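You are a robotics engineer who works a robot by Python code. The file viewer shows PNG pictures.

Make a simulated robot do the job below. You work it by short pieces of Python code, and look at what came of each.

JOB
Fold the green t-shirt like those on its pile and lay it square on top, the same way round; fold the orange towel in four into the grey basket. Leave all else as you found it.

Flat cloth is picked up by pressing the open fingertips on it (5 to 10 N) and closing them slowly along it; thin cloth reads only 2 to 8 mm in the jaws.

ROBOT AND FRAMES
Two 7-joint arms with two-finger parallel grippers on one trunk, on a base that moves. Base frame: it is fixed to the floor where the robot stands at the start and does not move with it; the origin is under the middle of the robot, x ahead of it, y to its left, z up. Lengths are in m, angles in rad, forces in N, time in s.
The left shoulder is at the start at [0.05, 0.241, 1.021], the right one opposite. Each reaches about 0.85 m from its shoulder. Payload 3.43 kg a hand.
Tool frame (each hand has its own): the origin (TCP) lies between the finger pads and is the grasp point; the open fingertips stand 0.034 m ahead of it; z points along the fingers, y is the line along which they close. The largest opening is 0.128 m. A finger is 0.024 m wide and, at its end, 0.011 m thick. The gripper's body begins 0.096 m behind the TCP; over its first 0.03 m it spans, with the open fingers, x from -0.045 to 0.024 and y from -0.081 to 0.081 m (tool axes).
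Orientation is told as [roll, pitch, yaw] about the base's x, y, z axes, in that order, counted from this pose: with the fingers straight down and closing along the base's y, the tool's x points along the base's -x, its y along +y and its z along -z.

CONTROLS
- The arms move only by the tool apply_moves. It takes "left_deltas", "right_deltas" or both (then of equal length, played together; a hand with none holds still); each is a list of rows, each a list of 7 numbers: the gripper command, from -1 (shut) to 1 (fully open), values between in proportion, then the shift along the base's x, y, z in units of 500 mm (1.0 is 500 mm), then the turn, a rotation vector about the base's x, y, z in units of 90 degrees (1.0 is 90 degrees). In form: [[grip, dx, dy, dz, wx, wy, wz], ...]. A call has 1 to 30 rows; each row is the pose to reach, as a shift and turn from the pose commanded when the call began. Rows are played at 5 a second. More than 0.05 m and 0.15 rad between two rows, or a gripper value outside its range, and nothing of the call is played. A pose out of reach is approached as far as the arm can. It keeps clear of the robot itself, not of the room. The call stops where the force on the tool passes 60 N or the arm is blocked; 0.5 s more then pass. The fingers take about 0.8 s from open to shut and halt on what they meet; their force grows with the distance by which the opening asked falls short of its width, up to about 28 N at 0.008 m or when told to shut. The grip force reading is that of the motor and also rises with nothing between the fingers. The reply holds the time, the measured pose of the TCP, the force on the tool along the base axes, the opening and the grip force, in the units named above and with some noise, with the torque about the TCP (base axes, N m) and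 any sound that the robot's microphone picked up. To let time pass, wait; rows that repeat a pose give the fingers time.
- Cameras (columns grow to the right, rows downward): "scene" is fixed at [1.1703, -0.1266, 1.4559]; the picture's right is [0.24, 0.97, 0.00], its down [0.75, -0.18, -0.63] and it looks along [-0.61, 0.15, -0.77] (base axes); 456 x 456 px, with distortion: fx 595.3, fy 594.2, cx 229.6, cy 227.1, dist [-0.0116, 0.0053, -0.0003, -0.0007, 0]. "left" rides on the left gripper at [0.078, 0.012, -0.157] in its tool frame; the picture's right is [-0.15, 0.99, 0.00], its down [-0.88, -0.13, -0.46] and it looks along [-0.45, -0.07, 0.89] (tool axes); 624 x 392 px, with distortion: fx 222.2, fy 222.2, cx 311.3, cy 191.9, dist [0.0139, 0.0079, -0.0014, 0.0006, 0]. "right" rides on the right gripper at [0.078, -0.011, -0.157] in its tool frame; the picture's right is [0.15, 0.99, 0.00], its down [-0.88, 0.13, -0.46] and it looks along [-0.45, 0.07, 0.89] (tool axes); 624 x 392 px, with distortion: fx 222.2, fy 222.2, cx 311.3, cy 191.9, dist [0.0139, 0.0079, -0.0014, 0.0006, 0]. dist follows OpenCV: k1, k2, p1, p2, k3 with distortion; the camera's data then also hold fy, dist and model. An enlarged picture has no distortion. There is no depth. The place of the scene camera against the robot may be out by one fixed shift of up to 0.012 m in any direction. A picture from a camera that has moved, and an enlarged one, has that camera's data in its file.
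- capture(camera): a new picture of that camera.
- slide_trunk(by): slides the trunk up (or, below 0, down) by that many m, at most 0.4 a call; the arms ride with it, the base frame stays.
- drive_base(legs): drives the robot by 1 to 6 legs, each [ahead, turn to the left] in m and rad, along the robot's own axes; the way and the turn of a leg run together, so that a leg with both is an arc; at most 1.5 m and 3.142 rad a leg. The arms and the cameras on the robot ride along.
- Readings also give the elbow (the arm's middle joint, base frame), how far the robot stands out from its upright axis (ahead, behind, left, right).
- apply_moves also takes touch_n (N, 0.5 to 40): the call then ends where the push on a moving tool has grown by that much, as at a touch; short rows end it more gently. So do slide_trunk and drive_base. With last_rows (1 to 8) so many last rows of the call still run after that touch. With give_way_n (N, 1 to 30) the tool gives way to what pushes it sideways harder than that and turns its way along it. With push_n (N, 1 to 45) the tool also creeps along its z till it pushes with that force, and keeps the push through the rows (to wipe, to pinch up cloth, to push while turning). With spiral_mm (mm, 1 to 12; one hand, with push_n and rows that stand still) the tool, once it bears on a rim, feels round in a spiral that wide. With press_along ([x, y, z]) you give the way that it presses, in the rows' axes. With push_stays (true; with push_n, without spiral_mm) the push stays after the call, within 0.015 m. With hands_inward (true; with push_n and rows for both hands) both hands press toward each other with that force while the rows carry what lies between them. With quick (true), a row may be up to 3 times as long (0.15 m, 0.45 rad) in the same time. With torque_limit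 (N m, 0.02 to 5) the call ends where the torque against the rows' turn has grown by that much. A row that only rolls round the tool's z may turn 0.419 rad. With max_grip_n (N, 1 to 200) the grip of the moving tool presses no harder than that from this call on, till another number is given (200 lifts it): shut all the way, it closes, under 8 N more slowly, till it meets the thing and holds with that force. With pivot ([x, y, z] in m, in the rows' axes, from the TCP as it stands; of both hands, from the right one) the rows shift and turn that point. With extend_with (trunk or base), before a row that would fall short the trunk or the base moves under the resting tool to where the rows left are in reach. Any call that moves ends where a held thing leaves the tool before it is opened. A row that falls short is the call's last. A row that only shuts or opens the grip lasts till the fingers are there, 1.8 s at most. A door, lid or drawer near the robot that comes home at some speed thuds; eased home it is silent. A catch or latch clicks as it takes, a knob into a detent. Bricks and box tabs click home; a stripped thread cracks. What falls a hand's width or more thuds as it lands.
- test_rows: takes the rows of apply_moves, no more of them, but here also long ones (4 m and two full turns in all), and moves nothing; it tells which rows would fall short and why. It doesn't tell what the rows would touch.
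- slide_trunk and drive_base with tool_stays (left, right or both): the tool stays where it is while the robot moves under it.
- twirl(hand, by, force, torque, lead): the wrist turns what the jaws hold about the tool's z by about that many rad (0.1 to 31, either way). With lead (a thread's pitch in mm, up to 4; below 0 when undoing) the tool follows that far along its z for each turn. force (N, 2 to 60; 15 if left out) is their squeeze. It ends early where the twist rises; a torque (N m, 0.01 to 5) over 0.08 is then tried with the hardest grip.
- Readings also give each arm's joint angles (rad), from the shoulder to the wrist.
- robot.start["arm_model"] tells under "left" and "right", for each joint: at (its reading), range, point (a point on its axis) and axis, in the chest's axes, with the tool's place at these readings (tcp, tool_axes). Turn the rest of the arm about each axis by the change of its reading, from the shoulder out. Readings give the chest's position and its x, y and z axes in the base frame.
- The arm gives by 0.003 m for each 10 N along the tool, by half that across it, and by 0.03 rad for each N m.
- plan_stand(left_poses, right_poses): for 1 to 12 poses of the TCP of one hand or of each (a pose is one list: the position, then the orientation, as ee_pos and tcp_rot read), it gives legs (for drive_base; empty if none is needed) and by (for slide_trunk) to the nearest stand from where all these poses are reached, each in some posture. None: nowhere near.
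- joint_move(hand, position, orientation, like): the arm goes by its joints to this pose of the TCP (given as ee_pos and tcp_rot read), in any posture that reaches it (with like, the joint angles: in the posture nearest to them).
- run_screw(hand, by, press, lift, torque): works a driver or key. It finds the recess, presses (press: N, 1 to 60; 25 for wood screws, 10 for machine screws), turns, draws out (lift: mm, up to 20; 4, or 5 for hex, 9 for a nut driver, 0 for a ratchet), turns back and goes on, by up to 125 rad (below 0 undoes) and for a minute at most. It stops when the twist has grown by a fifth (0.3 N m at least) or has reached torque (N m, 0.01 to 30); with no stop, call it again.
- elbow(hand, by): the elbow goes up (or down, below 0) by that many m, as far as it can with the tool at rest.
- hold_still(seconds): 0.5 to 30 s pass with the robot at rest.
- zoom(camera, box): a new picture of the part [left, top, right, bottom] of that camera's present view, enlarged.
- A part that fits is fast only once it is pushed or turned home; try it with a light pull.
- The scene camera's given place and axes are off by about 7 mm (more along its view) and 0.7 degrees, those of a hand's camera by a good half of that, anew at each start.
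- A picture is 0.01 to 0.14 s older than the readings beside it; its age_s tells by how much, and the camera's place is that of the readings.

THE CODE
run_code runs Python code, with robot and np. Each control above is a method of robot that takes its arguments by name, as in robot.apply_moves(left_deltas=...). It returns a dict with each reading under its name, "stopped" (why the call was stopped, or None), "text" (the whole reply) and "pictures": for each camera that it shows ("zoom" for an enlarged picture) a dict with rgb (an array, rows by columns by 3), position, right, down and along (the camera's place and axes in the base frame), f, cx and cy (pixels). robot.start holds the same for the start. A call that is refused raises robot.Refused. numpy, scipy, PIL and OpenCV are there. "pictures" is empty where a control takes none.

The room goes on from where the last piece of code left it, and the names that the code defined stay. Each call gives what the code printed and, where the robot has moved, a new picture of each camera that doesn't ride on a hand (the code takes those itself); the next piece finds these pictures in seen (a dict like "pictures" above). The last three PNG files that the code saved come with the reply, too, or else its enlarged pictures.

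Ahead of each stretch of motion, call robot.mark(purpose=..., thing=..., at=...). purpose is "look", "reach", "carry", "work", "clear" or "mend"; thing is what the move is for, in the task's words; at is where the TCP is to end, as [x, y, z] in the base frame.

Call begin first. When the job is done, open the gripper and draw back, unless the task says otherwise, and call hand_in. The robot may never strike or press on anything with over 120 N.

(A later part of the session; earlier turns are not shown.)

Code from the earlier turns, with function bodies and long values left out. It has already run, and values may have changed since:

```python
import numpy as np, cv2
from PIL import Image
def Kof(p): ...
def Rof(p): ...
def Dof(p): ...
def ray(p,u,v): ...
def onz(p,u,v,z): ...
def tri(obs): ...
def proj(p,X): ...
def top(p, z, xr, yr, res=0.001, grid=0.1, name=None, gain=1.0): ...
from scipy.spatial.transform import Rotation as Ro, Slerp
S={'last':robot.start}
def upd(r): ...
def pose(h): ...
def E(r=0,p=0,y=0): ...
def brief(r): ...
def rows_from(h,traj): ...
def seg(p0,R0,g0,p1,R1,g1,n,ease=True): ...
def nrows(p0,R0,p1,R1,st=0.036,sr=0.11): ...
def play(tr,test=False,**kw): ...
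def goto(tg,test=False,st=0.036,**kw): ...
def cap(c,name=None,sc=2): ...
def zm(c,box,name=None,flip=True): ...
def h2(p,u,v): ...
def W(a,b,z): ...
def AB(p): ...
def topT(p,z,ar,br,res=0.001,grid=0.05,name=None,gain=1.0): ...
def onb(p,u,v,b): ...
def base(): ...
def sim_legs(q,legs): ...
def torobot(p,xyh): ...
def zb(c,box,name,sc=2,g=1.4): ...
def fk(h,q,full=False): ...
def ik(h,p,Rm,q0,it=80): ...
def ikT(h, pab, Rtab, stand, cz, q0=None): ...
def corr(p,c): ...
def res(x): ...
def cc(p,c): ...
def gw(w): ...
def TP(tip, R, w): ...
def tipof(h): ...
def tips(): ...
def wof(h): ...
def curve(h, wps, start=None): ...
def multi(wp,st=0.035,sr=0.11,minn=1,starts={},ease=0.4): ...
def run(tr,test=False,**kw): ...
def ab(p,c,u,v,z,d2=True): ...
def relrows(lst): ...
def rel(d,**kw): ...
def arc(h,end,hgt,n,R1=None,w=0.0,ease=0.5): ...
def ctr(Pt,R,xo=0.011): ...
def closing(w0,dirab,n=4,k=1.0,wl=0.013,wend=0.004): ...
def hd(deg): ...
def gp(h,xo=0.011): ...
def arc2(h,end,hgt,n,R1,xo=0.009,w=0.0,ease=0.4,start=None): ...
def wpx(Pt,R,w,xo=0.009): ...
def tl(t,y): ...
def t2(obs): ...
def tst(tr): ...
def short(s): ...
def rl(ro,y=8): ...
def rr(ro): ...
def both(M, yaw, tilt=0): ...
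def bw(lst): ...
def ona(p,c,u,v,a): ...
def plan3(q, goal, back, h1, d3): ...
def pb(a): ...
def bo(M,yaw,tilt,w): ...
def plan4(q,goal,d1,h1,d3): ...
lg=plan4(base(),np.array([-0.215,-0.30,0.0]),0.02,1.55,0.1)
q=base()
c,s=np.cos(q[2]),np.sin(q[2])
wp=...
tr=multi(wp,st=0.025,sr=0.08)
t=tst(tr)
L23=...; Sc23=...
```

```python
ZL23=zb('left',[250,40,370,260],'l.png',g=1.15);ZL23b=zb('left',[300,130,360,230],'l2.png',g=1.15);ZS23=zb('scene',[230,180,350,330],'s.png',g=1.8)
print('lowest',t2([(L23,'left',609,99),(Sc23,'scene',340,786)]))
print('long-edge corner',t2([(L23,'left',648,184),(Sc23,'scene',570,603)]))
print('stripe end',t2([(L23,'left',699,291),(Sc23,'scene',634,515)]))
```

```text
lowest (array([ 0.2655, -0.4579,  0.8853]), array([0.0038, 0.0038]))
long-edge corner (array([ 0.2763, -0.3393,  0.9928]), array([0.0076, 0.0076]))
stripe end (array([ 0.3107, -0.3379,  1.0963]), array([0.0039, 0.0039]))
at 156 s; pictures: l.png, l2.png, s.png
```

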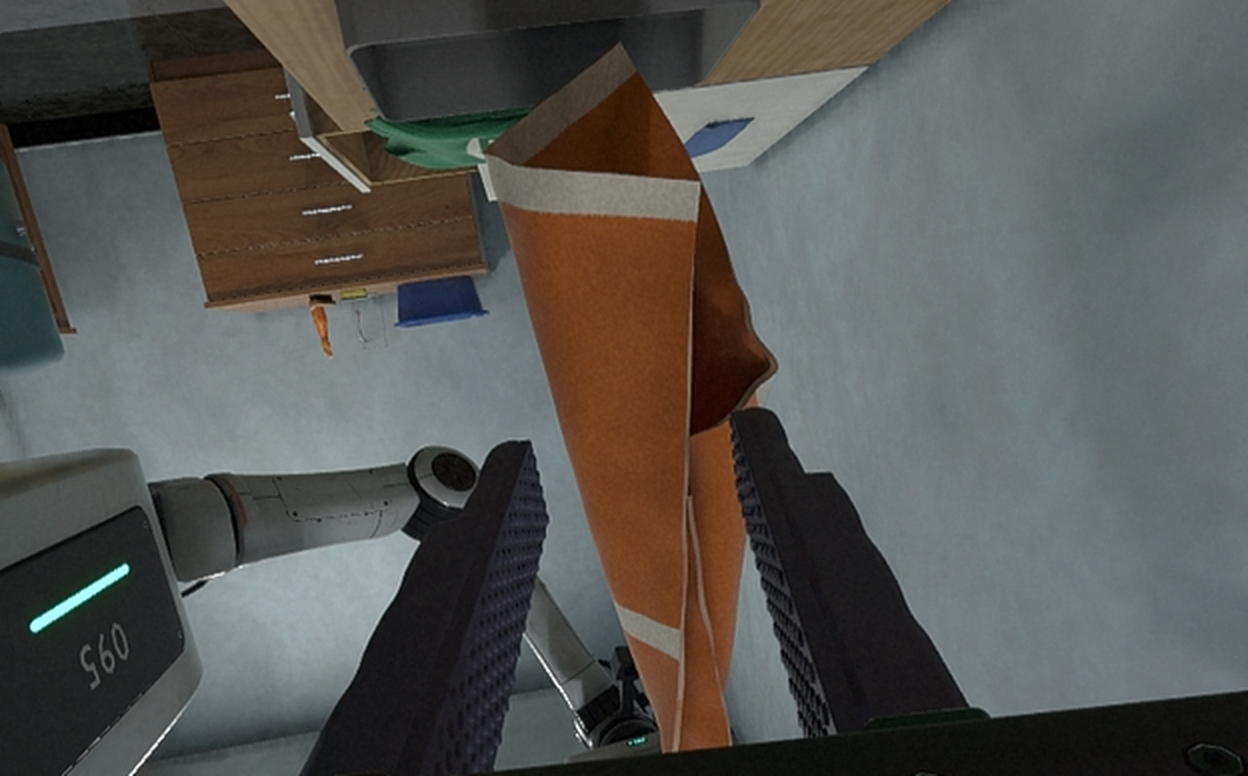

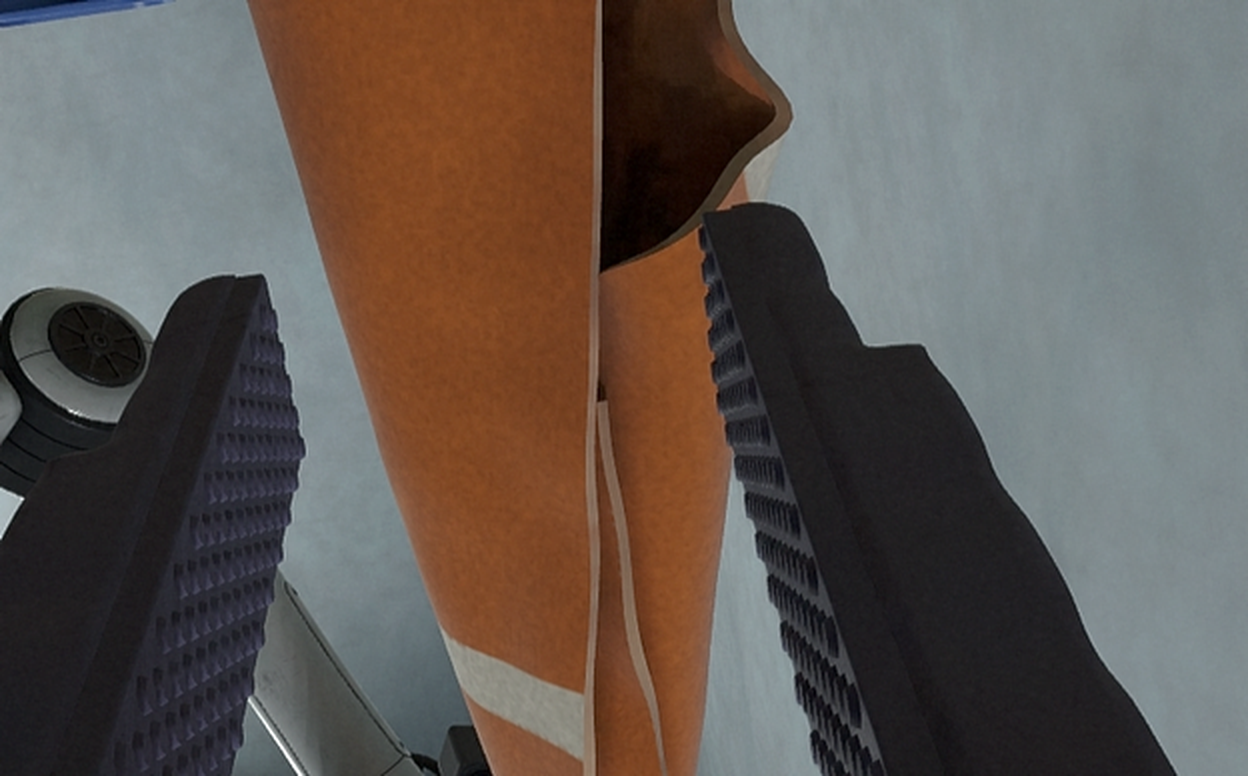

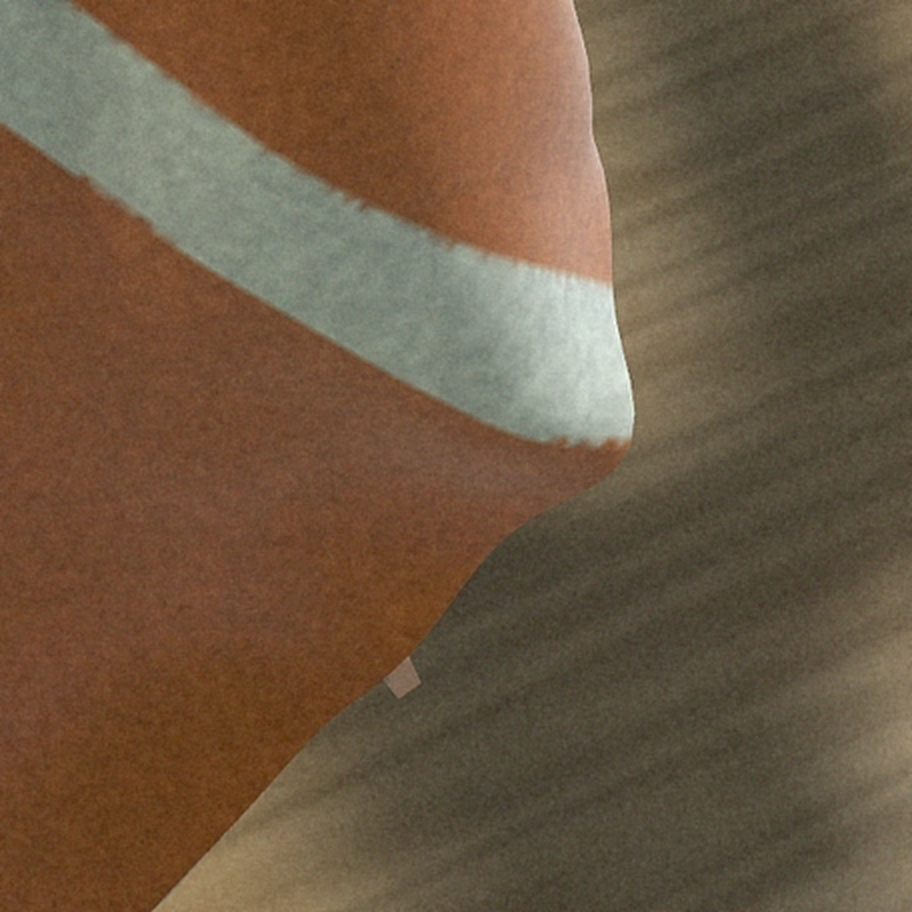

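```python
L23=cap('left');Sc23=cap('scene')
for yr,yl in [(112,-115),(120,-112),(125,-118)]:
    Cn=np.array([0.19,-0.325,0.99]);RLg=E(0,-72,yl);d=RLg.apply([0,0,-1])
    wp={'right':[((0.17,-0.37,1.43),E(0,-86,yr),0)],'left':[(Cn-0.11*d,RLg,0.06)]}
    tr=multi(wp,st=0.02,sr=0.06)
    t=tst({'left':tr['left']+[TP(Cn+0.02*d,RLg,0.06)],'right':tr['right']+[tr['right'][-1]]});print(yr,yl,len(tr['left']),short(t))
    print(ikT('left',Cn-0.144*d,RLg,base(),1.171,S['last']['left_joint angles']))
    print(ikT('right',np.array([0.17,-0.37,1.43])-E(0,-86,yr).apply([0,0,-0.034]),E(0,-86,yr),base(),1.171,S['last']['right_joint angles']))
```

```text
112 -115 11 left hand would fall short: row 2, 3, 4, 5, 6, 7, 8, 9, 10, 11, 12 (row 2: joint 3, 5 at its end (1 is at the shoulder); short by 0.01 m and 0.035 rad; another posture of the arm reaches the last pose; )
(array([ 1.45265473,  0.86979677, -1.58990502,  1.36995325,  2.78755787,
       -1.42120276, -1.65170193]), np.float64(0.0001164467534903797), array([0.07899072, 0.14221647, 1.14529751]))
(array([ 1.66604334,  0.4800168 , -0.6443567 ,  1.20567065,  2.61428424,
       -1.53587045, -0.63840284]), np.float64(9.90387015292248e-06), array([ 0.10096553, -0.6987046 ,  1.21365317]))
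120 -112 12 left hand would fall short: row 2, 3, 4, 5, 6, 7, 8, 9, 10, 11, 12, 13 (row 2: joint 3, 5 at its end (1 is at the shoulder); short by 0.006 m and 0.017 rad; another posture of the arm reaches the last pose; )
(array([ 1.4563618 ,  0.93223119, -1.60166973,  1.4559179 ,  2.7933284 ,
       -1.34660274, -1.63623906]), np.float64(4.193982188633134e-05), array([0.06541678, 0.15590671, 1.14750099]))
(array([ 1.70653028,  0.37299815, -0.6511526 ,  1.01876103,  2.65974201,
       -1.69488911, -0.70496522]), np.float64(6.748638710052927e-06), array([ 0.11301416, -0.66845014,  1.22647943]))
125 -118 13 left hand would fall short: row 2, 3, 4, 5, 6, 7, 8, 9, 10, 11, 12, 13, 14 (row 2: joint 3, 5 at its end (1 is at the shoulder); short by 0.007 m and 0.035 rad; another posture of the arm reaches the last pose; )
(array([ 1.45243661,  0.80432563, -1.58327423,  1.27905355,  2.7825838 ,
       -1.49706248, -1.67021579]), np.float64(9.306608933356132e-06), array([0.092354  , 0.12696795, 1.14370552]))
(array([ 1.74057958,  0.30189083, -0.6564669 ,  0.88676844,  2.68468004,
       -1.80147322, -0.74341624]), np.float64(3.6858375276876535e-05), array([ 0.11843152, -0.64753558,  1.23729403]))
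at 156 s; pictures: scene
```

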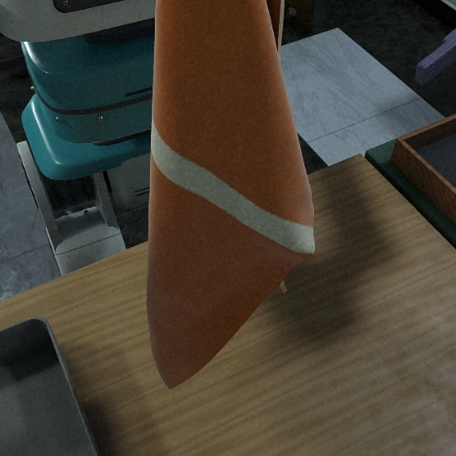

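```python
for yr,yl,pl in [(118,-112,58),(118,-115,52),(118,-118,60)]:
    Cn=np.array([0.19,-0.325,0.99]);RLg=E(0,-pl,yl);d=RLg.apply([0,0,-1])
    wp={'right':[((0.205,-0.37,1.43),E(0,-86,(82+yr)/2),0),((0.17,-0.37,1.43),E(0,-86,yr),0)],'left':[((0.225,-0.17,1.08),E(0,-pl-3,-92),0.06),(Cn-0.11*d,RLg,0.06)]}
    tr=multi(wp,st=0.02,sr=0.06)
    t=tst({'left':tr['left']+[TP(Cn+0.02*d,RLg,0.06)],'right':tr['right']+[tr['right'][-1]]});print(yr,yl,pl,len(tr['left']),short(t))
```

```text
118 -112 58 12 every row is in reach
118 -115 52 15 every row is in reach
118 -118 60 14 every row is in reach
at 156 s; pictures: scene
```

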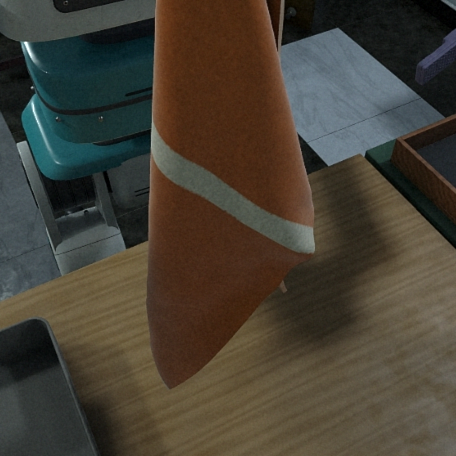

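```python
robot.mark(purpose='reach',thing='orange towel: the second corner of its long edge',at=list(tr['left'][-1][0]))
r=run(tr);print(r['right_joint angles'],r['left_joint angles'])
```

```text
t 159.6 stopped None
  left [0.824  0.1094 1.0625] [  -0.6  -60.1 -103. ] F [-0.1, 1.2, 2.0] w 0.0596 ff 0.1
  right [ 0.8097 -0.0862  1.4321] [  0.9 -85.9 131.7] F [2.5, -2.0, -6.3] w 0.0042 ff 22.4
   ["left joints allow a turn about the tool's z of: [1.745, -4.538]", "right joints allow a turn about the tool's z of: [3.665, -2.618]", 'robot x, y, heading: [0.4064, -0.0963, 0.203]']
  tip left [ 0.2343 -0.2406  1.0456] [  -0.6  -60.1 -117.5]
  tip right [ 0.1694 -0.3705  1.4297] [  0.9 -85.9 117.2]
[1.658, 0.377, -0.574, 1.089, 2.588, -1.667, -0.654] [1.587, 0.815, -1.58, 1.407, 2.625, -1.443, -1.487]
at 160 s; pictures: scene
```

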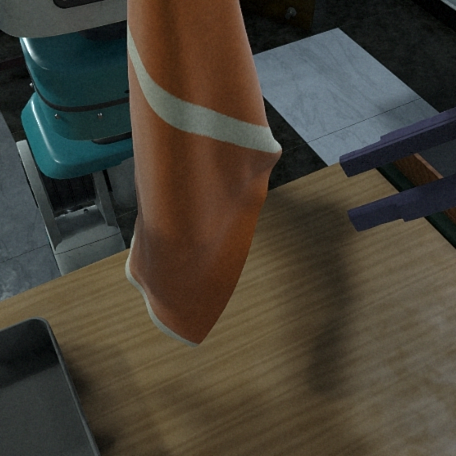

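```python
L24=cap('left','l.png');Sc24=cap('scene','s.png')
```

```text
at 161 s; pictures: l.png, s.png
```

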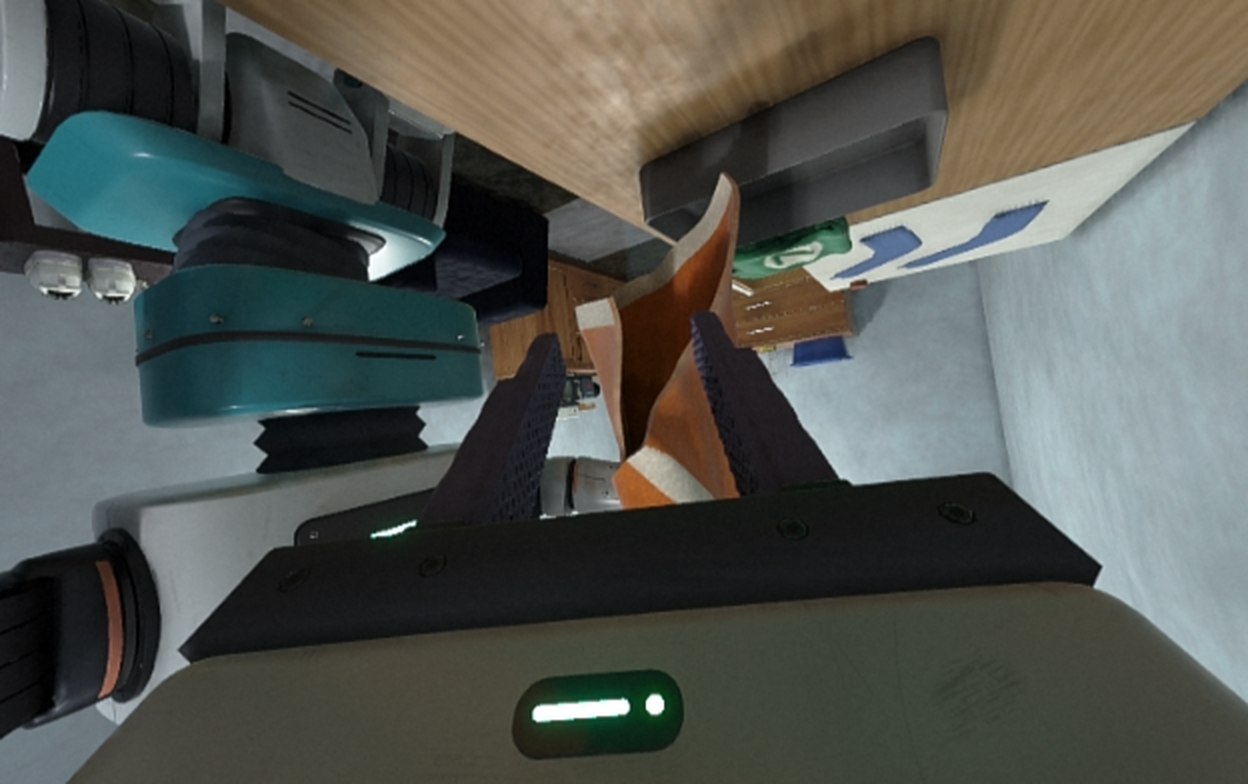

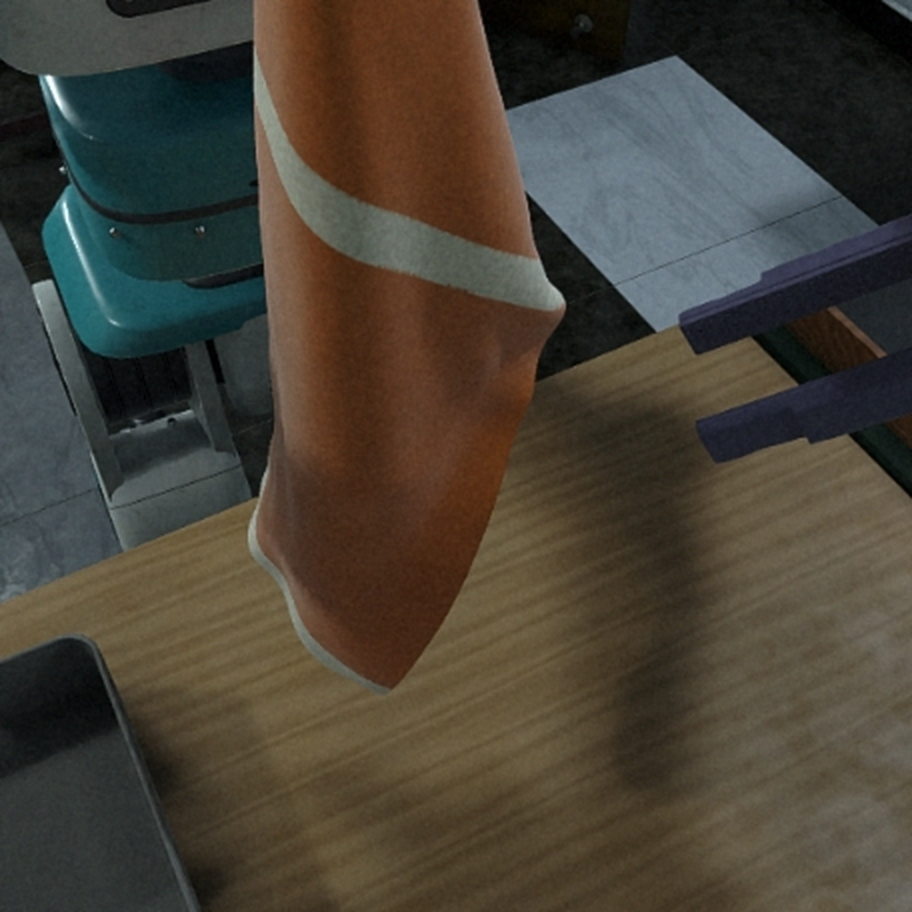

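```python
ZL24=zb('left',[270,110,370,250],'l.png',g=1.3)
Image.fromarray(L23['rgb'][70:120,290:350]).resize((960,800),Image.LANCZOS).save('a.png')
Image.fromarray(np.clip(Sc23['rgb'][270:310,265:305]*1.8,0,255).astype(np.uint8)).resize((640,640),Image.LANCZOS).save('b.png')
o,d=ray(cc(L24,'left'),(614+.5)/2-.5,(298+.5)/2-.5)
for s in [0.24,0.27,0.30,0.33,0.36]: print(s,np.round(AB(o+s*d),3))
print(t2([(L24,'left',723,173),(Sc24,'scene',389,693)]))
```

```text
0.24 [ 0.219 -0.263  1.016]
0.27 [ 0.203 -0.288  1.009]
0.3 [ 0.188 -0.312  1.001]
0.33 [ 0.172 -0.337  0.994]
0.36 [ 0.157 -0.362  0.987]
(array([ 0.2396, -0.4142,  0.8972]), array([0.0004, 0.0004]))
at 161 s; pictures: l.png, a.png, b.png
```

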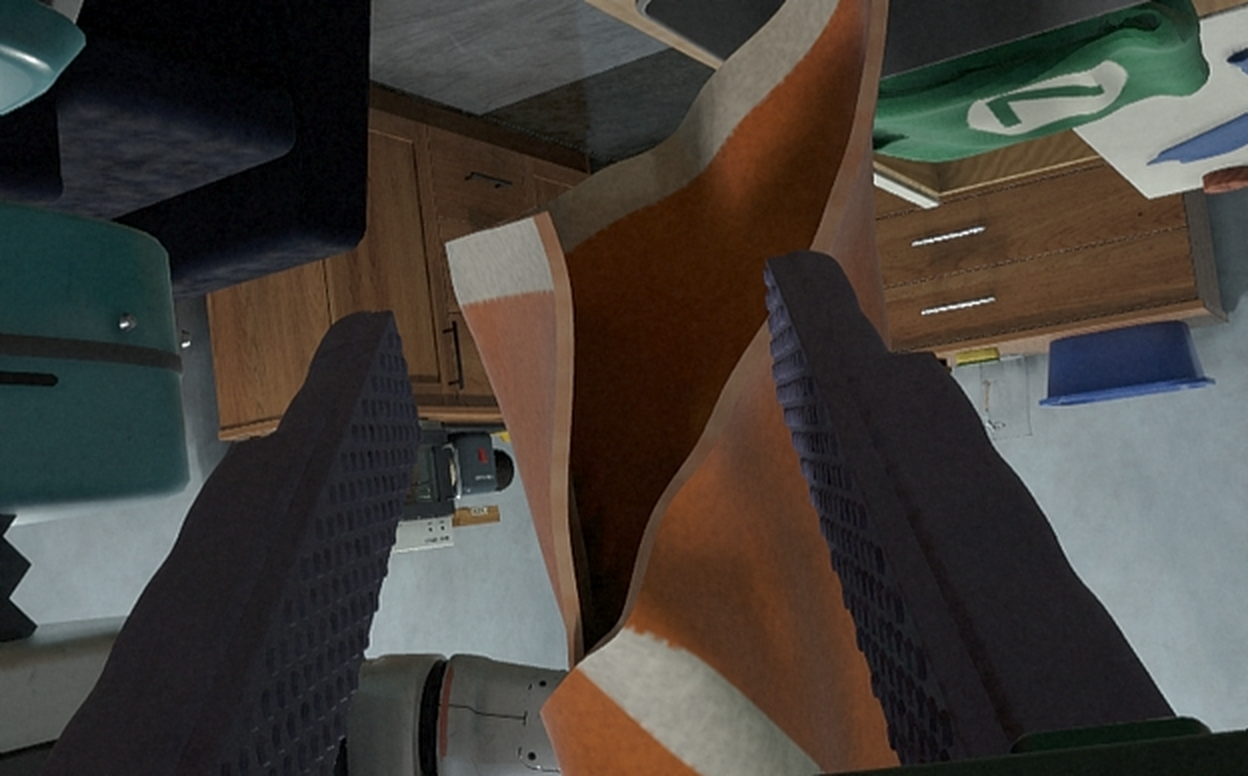

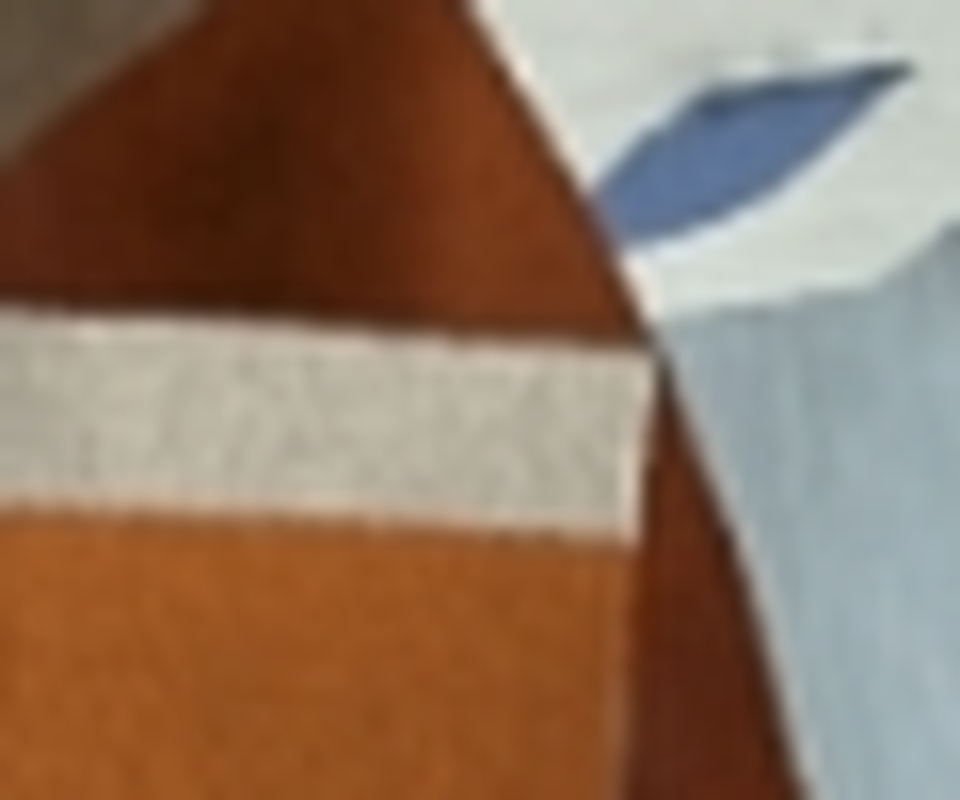

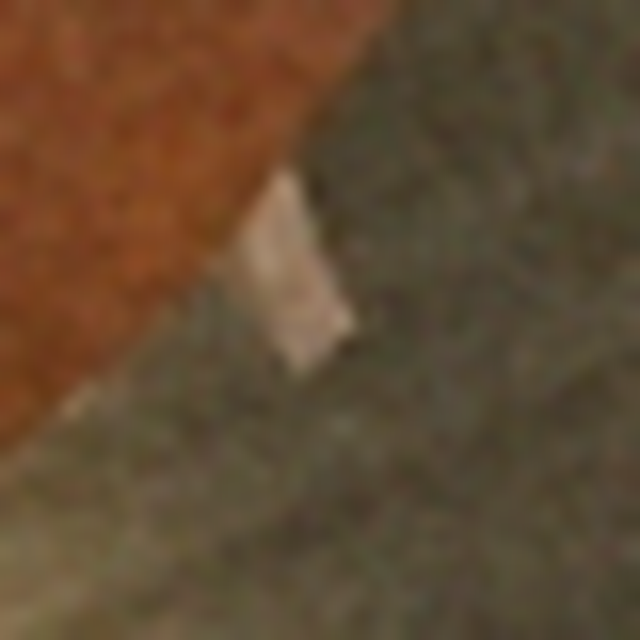

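```python
x,e=tri([(cc(L23,'left'),330.6,91.7),(cc(Sc23,'scene'),285.1,291.5)]);print(AB(x),e)
def ang(p,a,b):
    return np.arccos(ray(p,*a)[1]@ray(p,*b)[1])
d23=np.linalg.norm(x-cc(L23,'left')['position']);a23=ang(L23,(330.6,91.7),(329.3,103.4));print(d23,a23,d23*a23)
a24=ang(ZL24,(540/2,214/2),(550/2,290/2));print(a24,d23*a23/a24)
g0=np.array([0.2402,-0.3696,1.4305]);g1=tipof('right')[0]
print(g1+Ro.from_euler('z',35.8,degrees=True).apply(AB(x)-g0))
print(t2([(L24,'left',617,470),(Sc24,'scene',566,306)]))
```

```text
[ 0.27984846 -0.3347237   0.99842573] [0.001354418062081773, 0.0013544180620818234]
0.4446371316558297 0.04414757451129591 0.019629650900264632
0.060402597388754226 0.32498024503693423
[ 0.18112238 -0.31898036  0.99758706]
(array([ 0.1956, -0.2942,  1.103 ]), array([0.0109, 0.0109]))
at 161 s; pictures: none, as the robot has not moved
```

```python
RLg=E(0,-60,-119);d=RLg.apply([0,0,-1]);tgt=np.array([0.1616,-0.350,1.005])
tr=multi({'left':[(tgt-0.045*d,RLg,0.05)]},st=0.02)
robot.mark(purpose='reach',thing='orange towel: the second corner of its long edge',at=list(TP(tgt,RLg,0)[0]))
r=run(tr)
ZL25=zb('left',[260,100,380,240],'l.png',g=1.3);Sc25=cap('scene','s.png')
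```

```text
t 162.6 stopped None
  left [0.7909 0.0225 1.0445] [   0.4  -59.9 -104.7] F [0.9, 0.6, 1.6] w 0.0497 ff 0.0
  right [ 0.8102 -0.086   1.4319] [  1.2 -85.9 131.3] F [2.5, -1.2, -5.7] w 0.0042 ff 22.3
   ["left joints allow a turn about the tool's z of: [1.92, -4.538]", 'robot x, y, heading: [0.4064, -0.0963, 0.203]']
  tip left [ 0.1802 -0.3162  1.0274] [   0.4  -59.9 -119.2]
  tip right [ 0.17   -0.3704  1.4295] [  1.2 -85.9 116.8]
at 163 s; pictures: scene, l.png, s.png
```

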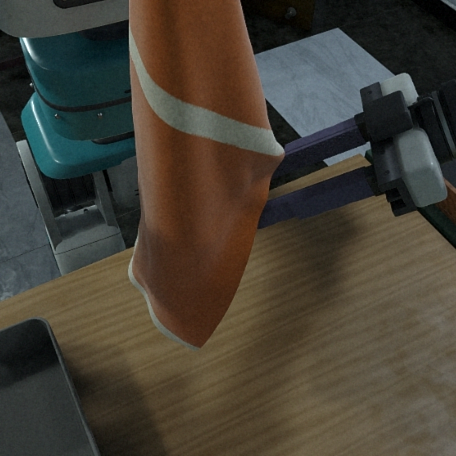

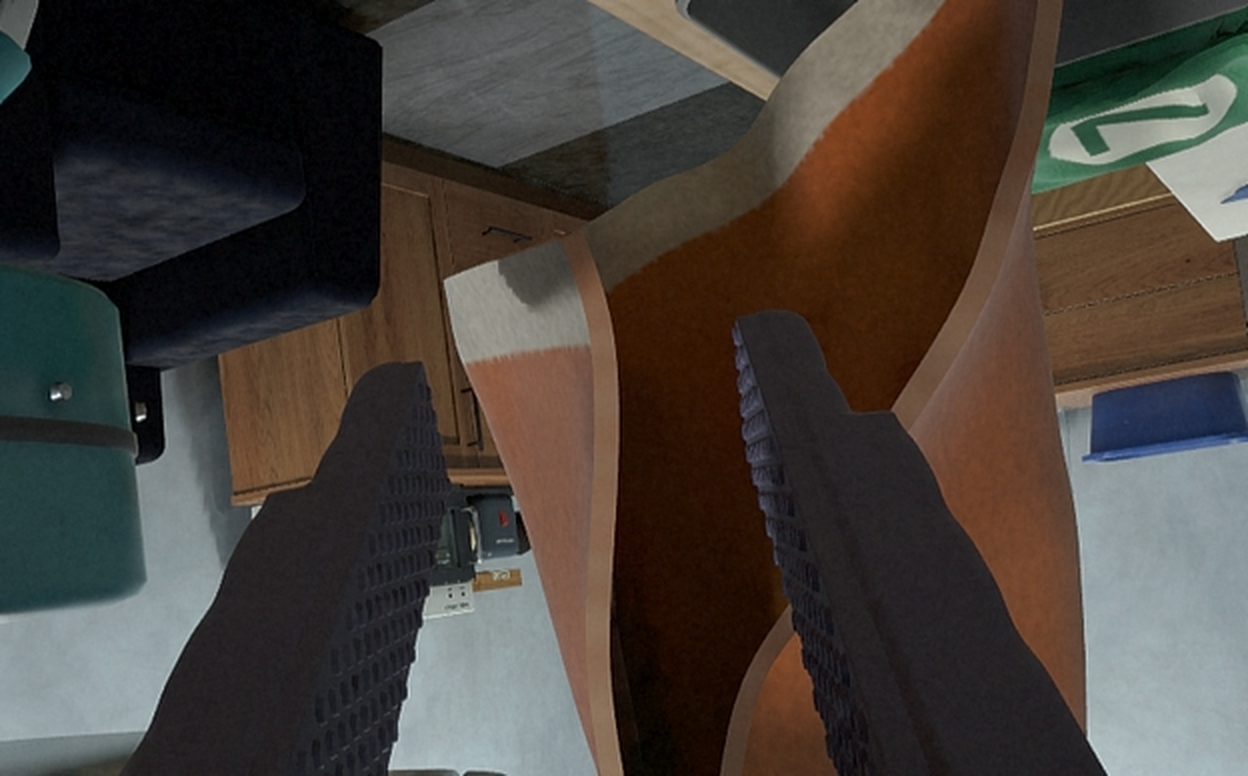

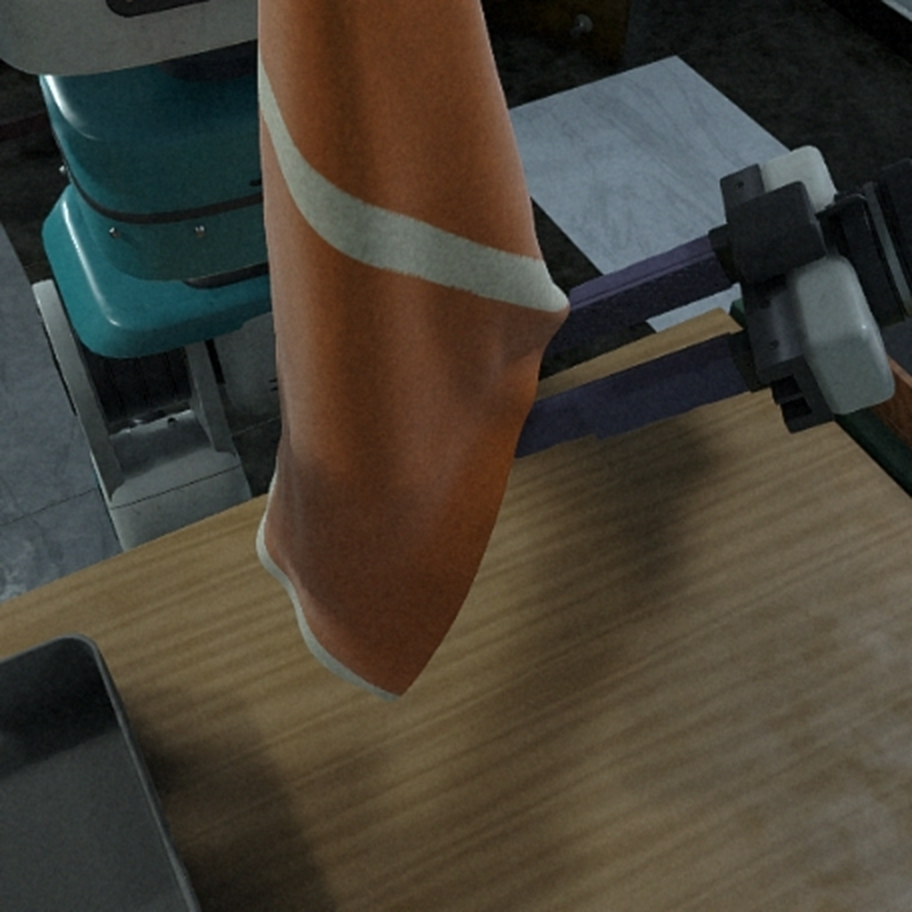

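```python
a25=ang(ZL25,(561/2,240/2),(590/2,346/2));a24=ang(ZL24,(533/2,216/2),(553/2,290/2));print(a25,a24,0.0196/a25,0.0196/a24)
mv=np.linalg.norm(np.array(ZL25['position'])-ZL24['position']);print(mv,'dist25 by scale',mv*0.97/(a25/a24-1))
print(t2([(ZL25,'left',572,236),(ZL24,'left',541,213)]))
o,dd=ray(cc(ZL25,'left'),572/2,236/2)
for s in [0.21,0.22,0.23,0.24]: print(s,np.round(AB(o+s*dd),3))
```

```text
0.08628167072695549 0.06042111915478937 0.22716296329061128 0.3243898867511522
0.0947368988303924 dist25 by scale 0.21470486248192958
(array([ 0.1848, -0.3134,  1.0004]), array([0.0006, 0.0006]))
0.21 [ 0.184 -0.315  1.   ]
0.22 [ 0.179 -0.323  0.998]
0.23 [ 0.174 -0.332  0.995]
0.24 [ 0.169 -0.34   0.992]
at 163 s; pictures: none, as the robot has not moved
```

```python
tgt=np.array([0.1635,-0.346,1.005]);t0,_=tipof('left')
tr={'left':[TP(t0+(tgt-t0)*s,RLg,w) for s,w in [(0.35,0.046),(0.75,0.042),(1,0.036),(1,0.022),(1,0),(1,0),(1,0),(1,0)]]}
r=run(tr,max_grip_n=22)
ZL26=zb('left',[260,100,380,240],'l.png',g=1.3)
```

```text
t 166.3 stopped None
  left [ 0.7825 -0.0095  1.0217] [   0.2  -60.3 -104.7] F [-0.7, 1.5, 2.3] w 0.0029 ff 28.3
  right [ 0.8103 -0.0862  1.432 ] [  1.1 -85.9 131.4] F [2.5, -0.7, -5.9] w 0.0042 ff 22.8
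   ["left joints allow a turn about the tool's z of: [1.92, -4.538]", 'robot x, y, heading: [0.4064, -0.0963, 0.203]']
  tip left [ 0.1639 -0.3451  1.0048] [   0.2  -60.3 -119.2]
  tip right [ 0.17   -0.3706  1.4296] [  1.1 -85.9 116.9]
at 166 s; pictures: scene, l.png
```

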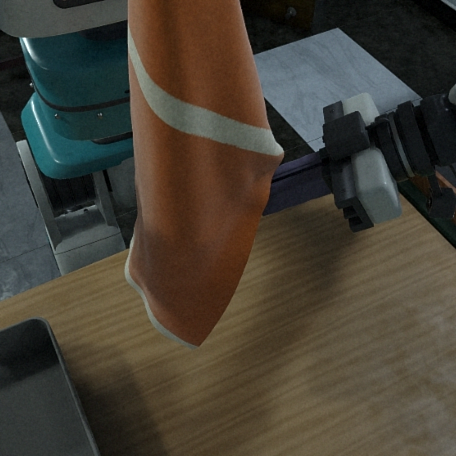

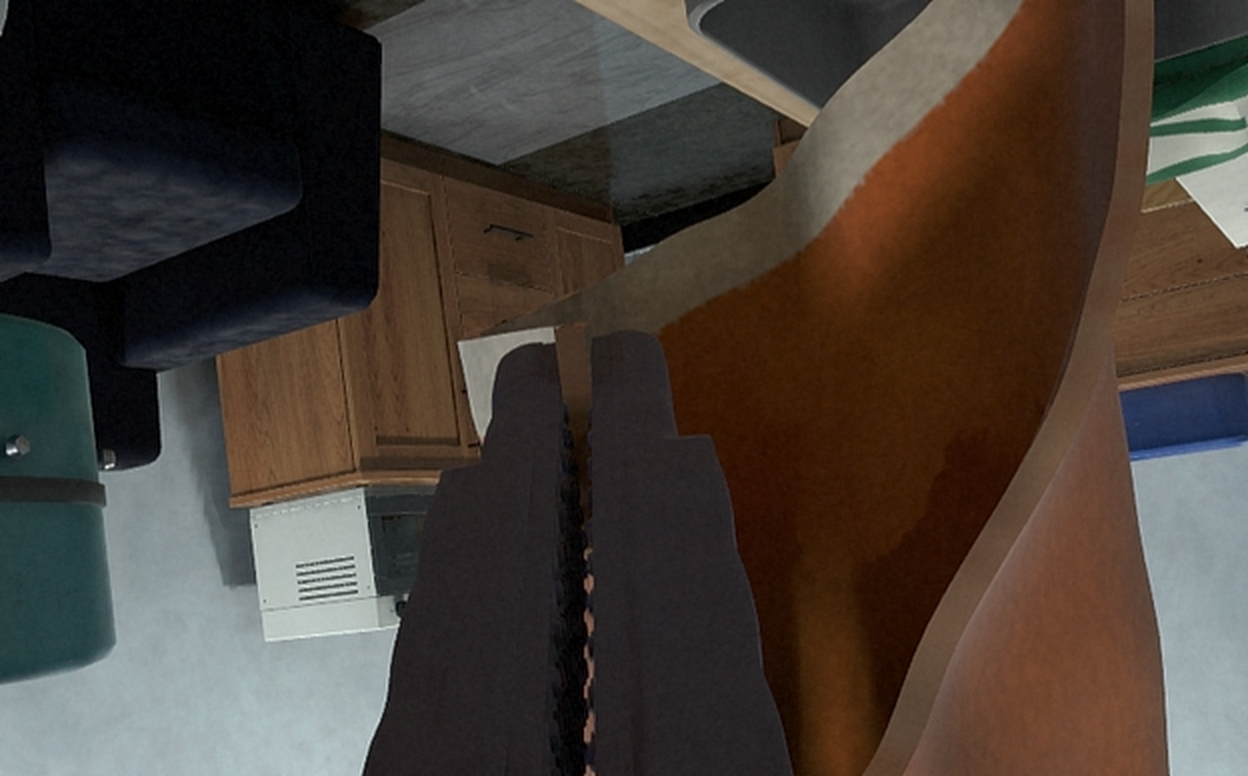

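```python
wp={'right':[wpx((0.175,-0.40,1.40),E(0,-78,108),0),wpx((0.18,-0.45,1.29),E(0,-55,96),0),wpx((0.18,-0.47,1.14),E(0,-25,90),0)],
    'left':[((0.18,-0.225,1.085),E(0,-48,-104),0),((0.18,-0.12,1.135),E(0,-24,-94),0),((0.18,-0.078,1.13),E(0,0,-90),0)]}
tr=multi(wp,st=0.025,sr=0.09);t=tst(tr);print(len(tr['right']),t)
print(np.round([np.linalg.norm(a[0]+a[1].apply([0,0,-0.034])-b[0]-b[1].apply([-0.009,0,-0.034])) for a,b in zip(tr['left'],tr['right'])],3))
if 'every row' in t:
    robot.mark(purpose='work',thing='orange towel: spread it by its long edge',at=list(tr['left'][-1][0]))
    r=run(tr);print(r['right_joint angles'],r['left_joint angles'])
    L27=cap('left','l.png');R27=cap('right','r.png');Sc27=cap('scene','s.png')
```

```text
18 every row is in reach
[0.408 0.398 0.387 0.377 0.369 0.362 0.359 0.354 0.353 0.358 0.364 0.369
 0.376 0.381 0.386 0.39  0.392 0.392]
t 170.4 stopped None
  left [0.7244 0.2234 1.1641] [ -0.2  -0.2 -75.6] F [0.4, -4.5, -0.9] w 0.0029 ff 28.0
  right [ 0.8227 -0.1599  1.1743] [ 1.000e-01 -2.540e+01  1.048e+02] F [-0.5, 3.4, -1.1] w 0.0043 ff 22.5
   ["left joints allow a turn about the tool's z of: [2.443, -3.84]", "right joints allow a turn about the tool's z of: [3.665, -2.618]", 'robot x, y, heading: [0.4064, -0.0963, 0.203]']
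  tip left [ 0.1802 -0.0794  1.1301] [ -0.2  -0.2 -90.1]
  tip right [ 0.1794 -0.4604  1.1436] [  0.1 -25.4  90.3]
[1.677, 0.806, -0.984, 1.803, 2.058, -1.796, -0.428] [2.21, 0.932, -1.611, 1.861, 2.093, -1.901, -0.513]
at 172 s; pictures: scene, l.png, r.png, s.png
```

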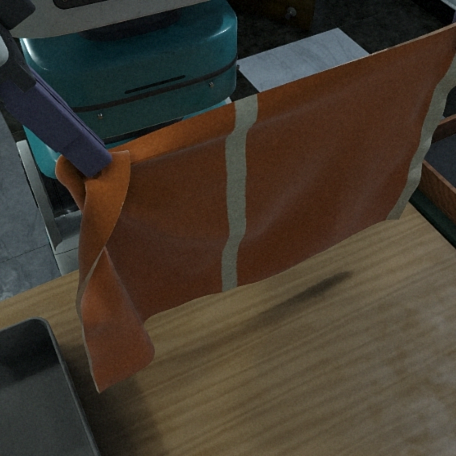

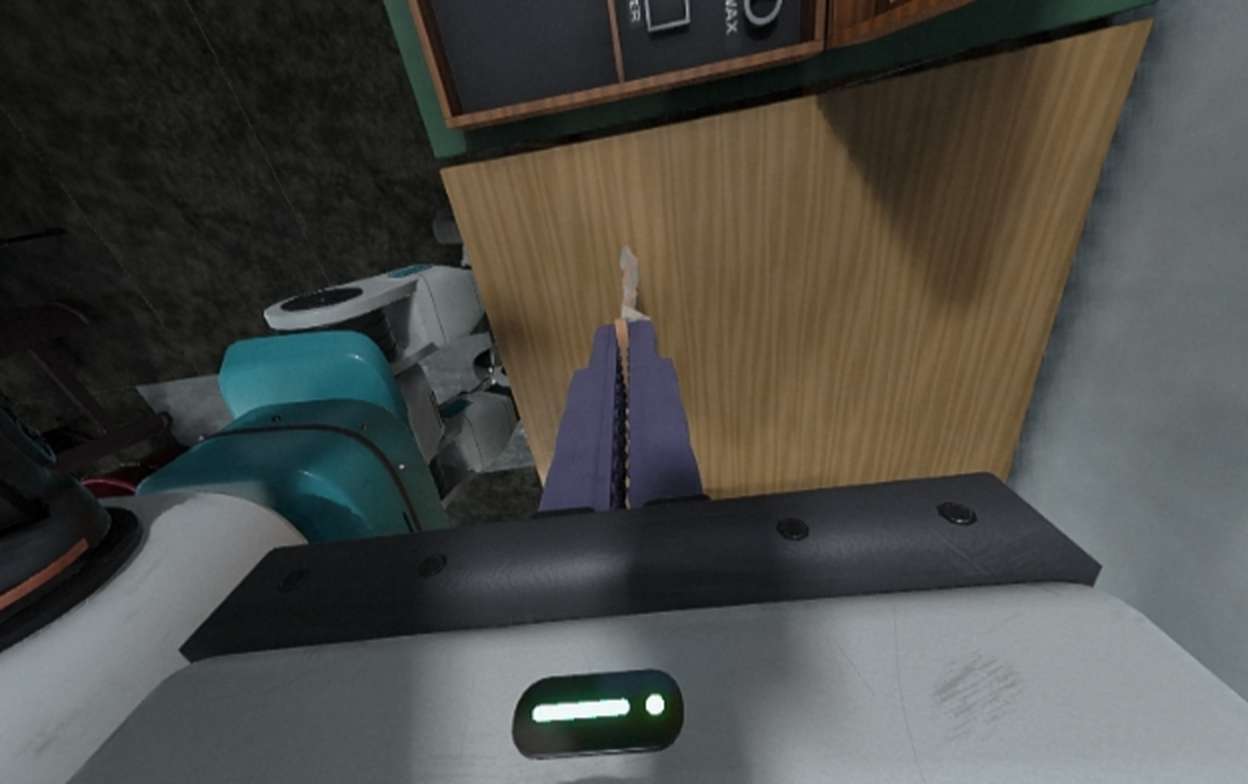

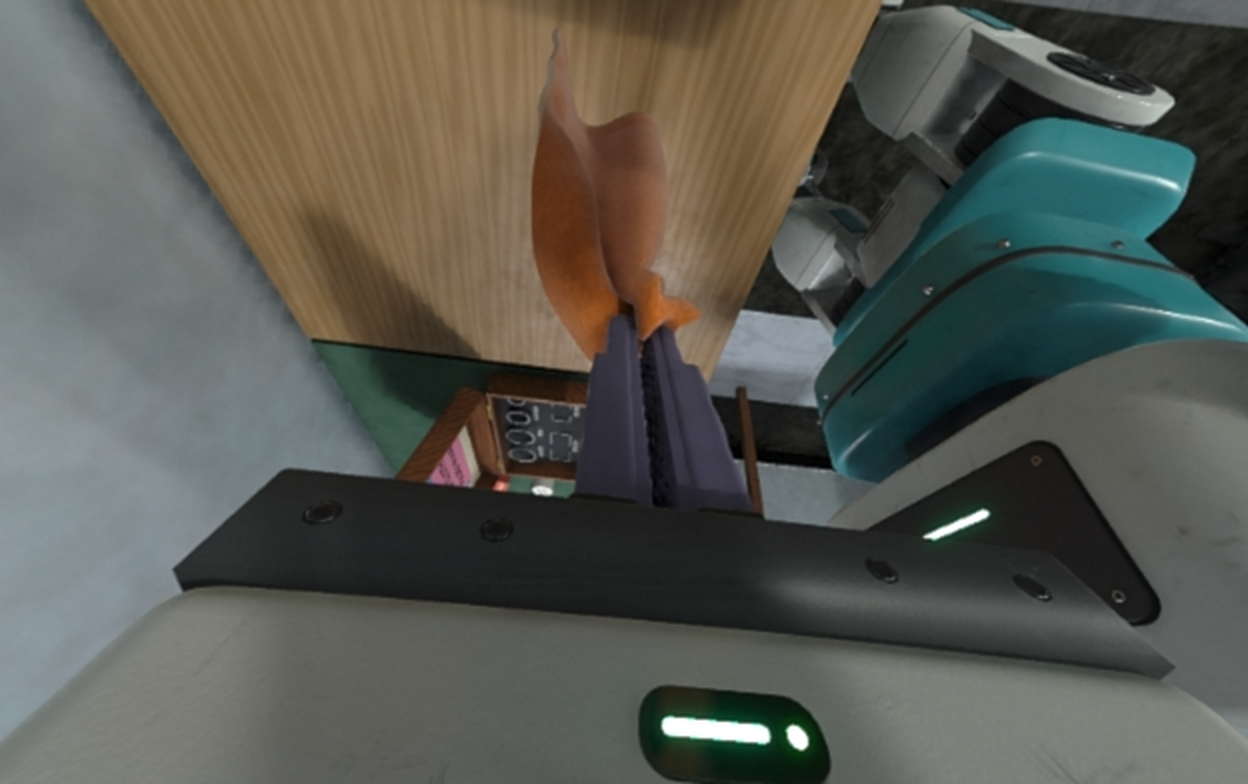

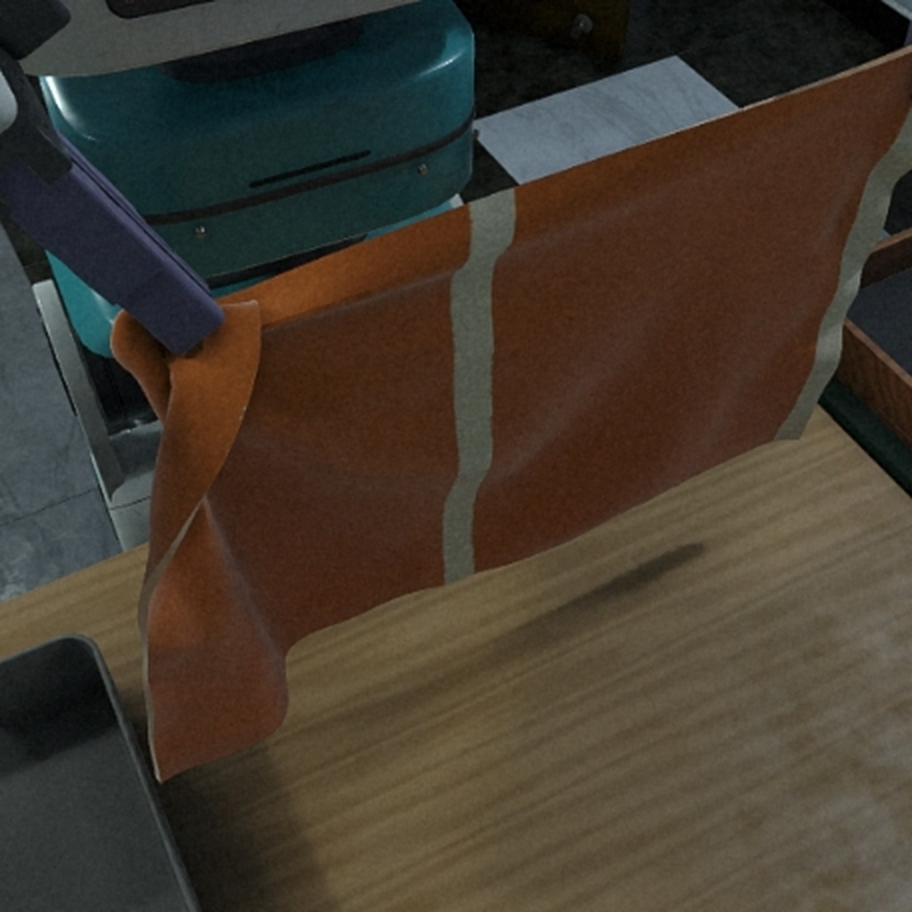

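```python
gR,_=gp('right',0.009);print(gR)
wp={'right':[wpx((0.165,-0.462,1.13),E(0,-15,30),0),wpx((0.15,-0.466,1.12),E(0,-12,-30),0),wpx((0.14,-0.472,1.11),E(0,-15,-90),0)],
    'left':[((0.165,-0.078,1.122),E(0,0,-90),0),((0.15,-0.075,1.115),E(0,0,-90),0),((0.14,-0.072,1.108),E(0,0,-90),0)]}
# interpolate about the grip point
def multi_x(wp,xo,**kw):
    st={h:(gp(h,xo.get(h,0))[0],tipof(h)[1],wof(h)) for h in wp}
    tr=multi(wp,starts=st,**kw)
    return {h:[(p+R.apply([xo.get(h,0),0,0]),R,g) for p,R,g in t] for h,t in tr.items()}
wp['right']=[(np.array(p)-R.apply([0.009,0,0]),R,w) for p,R,w in wp['right']]
tr=multi_x(wp,{'right':0.009},sr=0.125,ease=0.15);t=tst(tr);print(len(tr['right']),t)
if 'every row' in t:
    robot.mark(purpose='work',thing='orange towel: unwind its right corner',at=list(tr['right'][-1][0]))
    r=run(tr);print(r['right_joint angles'],r['left_joint angles'])
    L28=cap('left','l.png');R28=cap('right','r.png');Sc28=cap('scene','s.png')
```

```text
[ 0.17939309 -0.46852821  1.13972422]
26 right hand would fall short: row 26 (row 26: joint 6, 7 at its end (1 is at the shoulder); short by 0.001 m and 0.384 rad; another posture of the arm reaches the last pose; with extend_with the robot looks for a place from which the rows are in reach)
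at 174 s; pictures: scene
```

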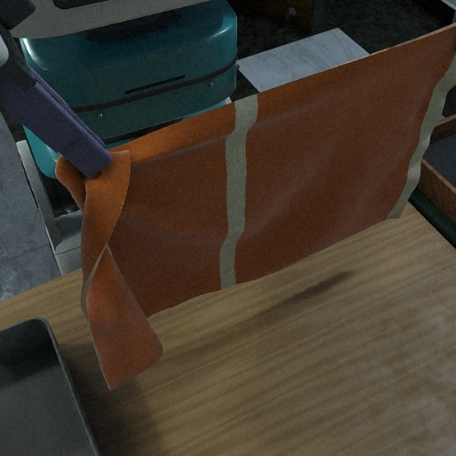

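```python
print(t2([(L27,'left',627,245),(Sc27,'scene',800,438)]),t2([(R27,'right',557,29),(Sc27,'scene',160,781)]))
for pit,yw in [(0,-85),(0,-75),(5,-75),(5,-65)]:
    wp={'right':[((0.17,-0.462,1.125),E(0,-15,35),0),((0.16,-0.466,1.11),E(0,-7,-20),0),((0.15,-0.472,1.095),E(0,pit,yw),0)],
        'left':[((0.17,-0.078,1.118),E(0,0,-90),0),((0.16,-0.075,1.105),E(0,0,-90),0),((0.15,-0.072,1.093),E(0,0,-90),0)]}
    tr=multi_x(wp,{'right':0.009},sr=0.125,ease=0.15);t=tst(tr);print(pit,yw,len(tr['right']),short(t))
    if 'every row' in t: break
```

```text
(array([ 0.1789, -0.0817,  0.8635]), array([0.0012, 0.0012])) (array([ 0.2486, -0.527 ,  0.9423]), array([0.0111, 0.0111]))
0 -85 25 every row is in reach
at 177 s; pictures: scene
```

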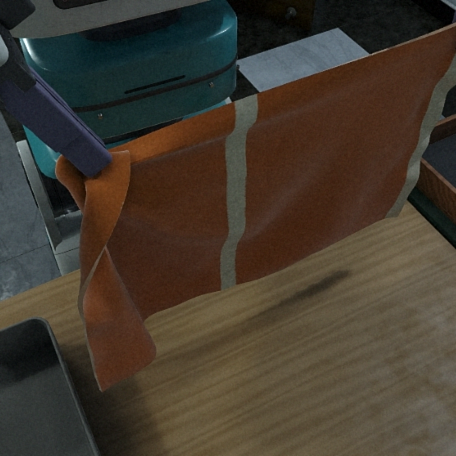

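```python
robot.mark(purpose='work',thing='orange towel: unwind its right corner',at=list(tr['right'][-1][0]))
r=run(tr);print(r['right_joint angles'],r['left_joint angles'])
L28=cap('left','l.png');R28=cap('right','r.png');Sc28=cap('scene','s.png')
```

```text
t 182.6 stopped None
  left [0.6926 0.2234 1.127 ] [  0.    0.2 -75.3] F [0.0, 0.5, -0.4] w 0.0029 ff 27.5
  right [ 0.7967 -0.1747  1.1292] [  0.    0.5 -70.7] F [-0.5, 1.2, 0.5] w 0.0041 ff 22.3
   ["left joints allow a turn about the tool's z of: [2.618, -3.665]", "right joints allow a turn about the tool's z of: [0.349, -5.76]", 'robot x, y, heading: [0.4064, -0.0963, 0.203]']
  tip left [ 0.1495 -0.0712  1.093 ] [  0.    0.2 -89.8]
  tip right [ 0.1506 -0.4825  1.0952] [ -0.    0.5 -85.2]
[2.18, 0.721, -1.653, 1.939, 2.119, -1.698, 2.674] [2.175, 1.044, -1.613, 2.058, 2.073, -1.847, -0.442]
at 184 s; pictures: scene, l.png, r.png, s.png
```

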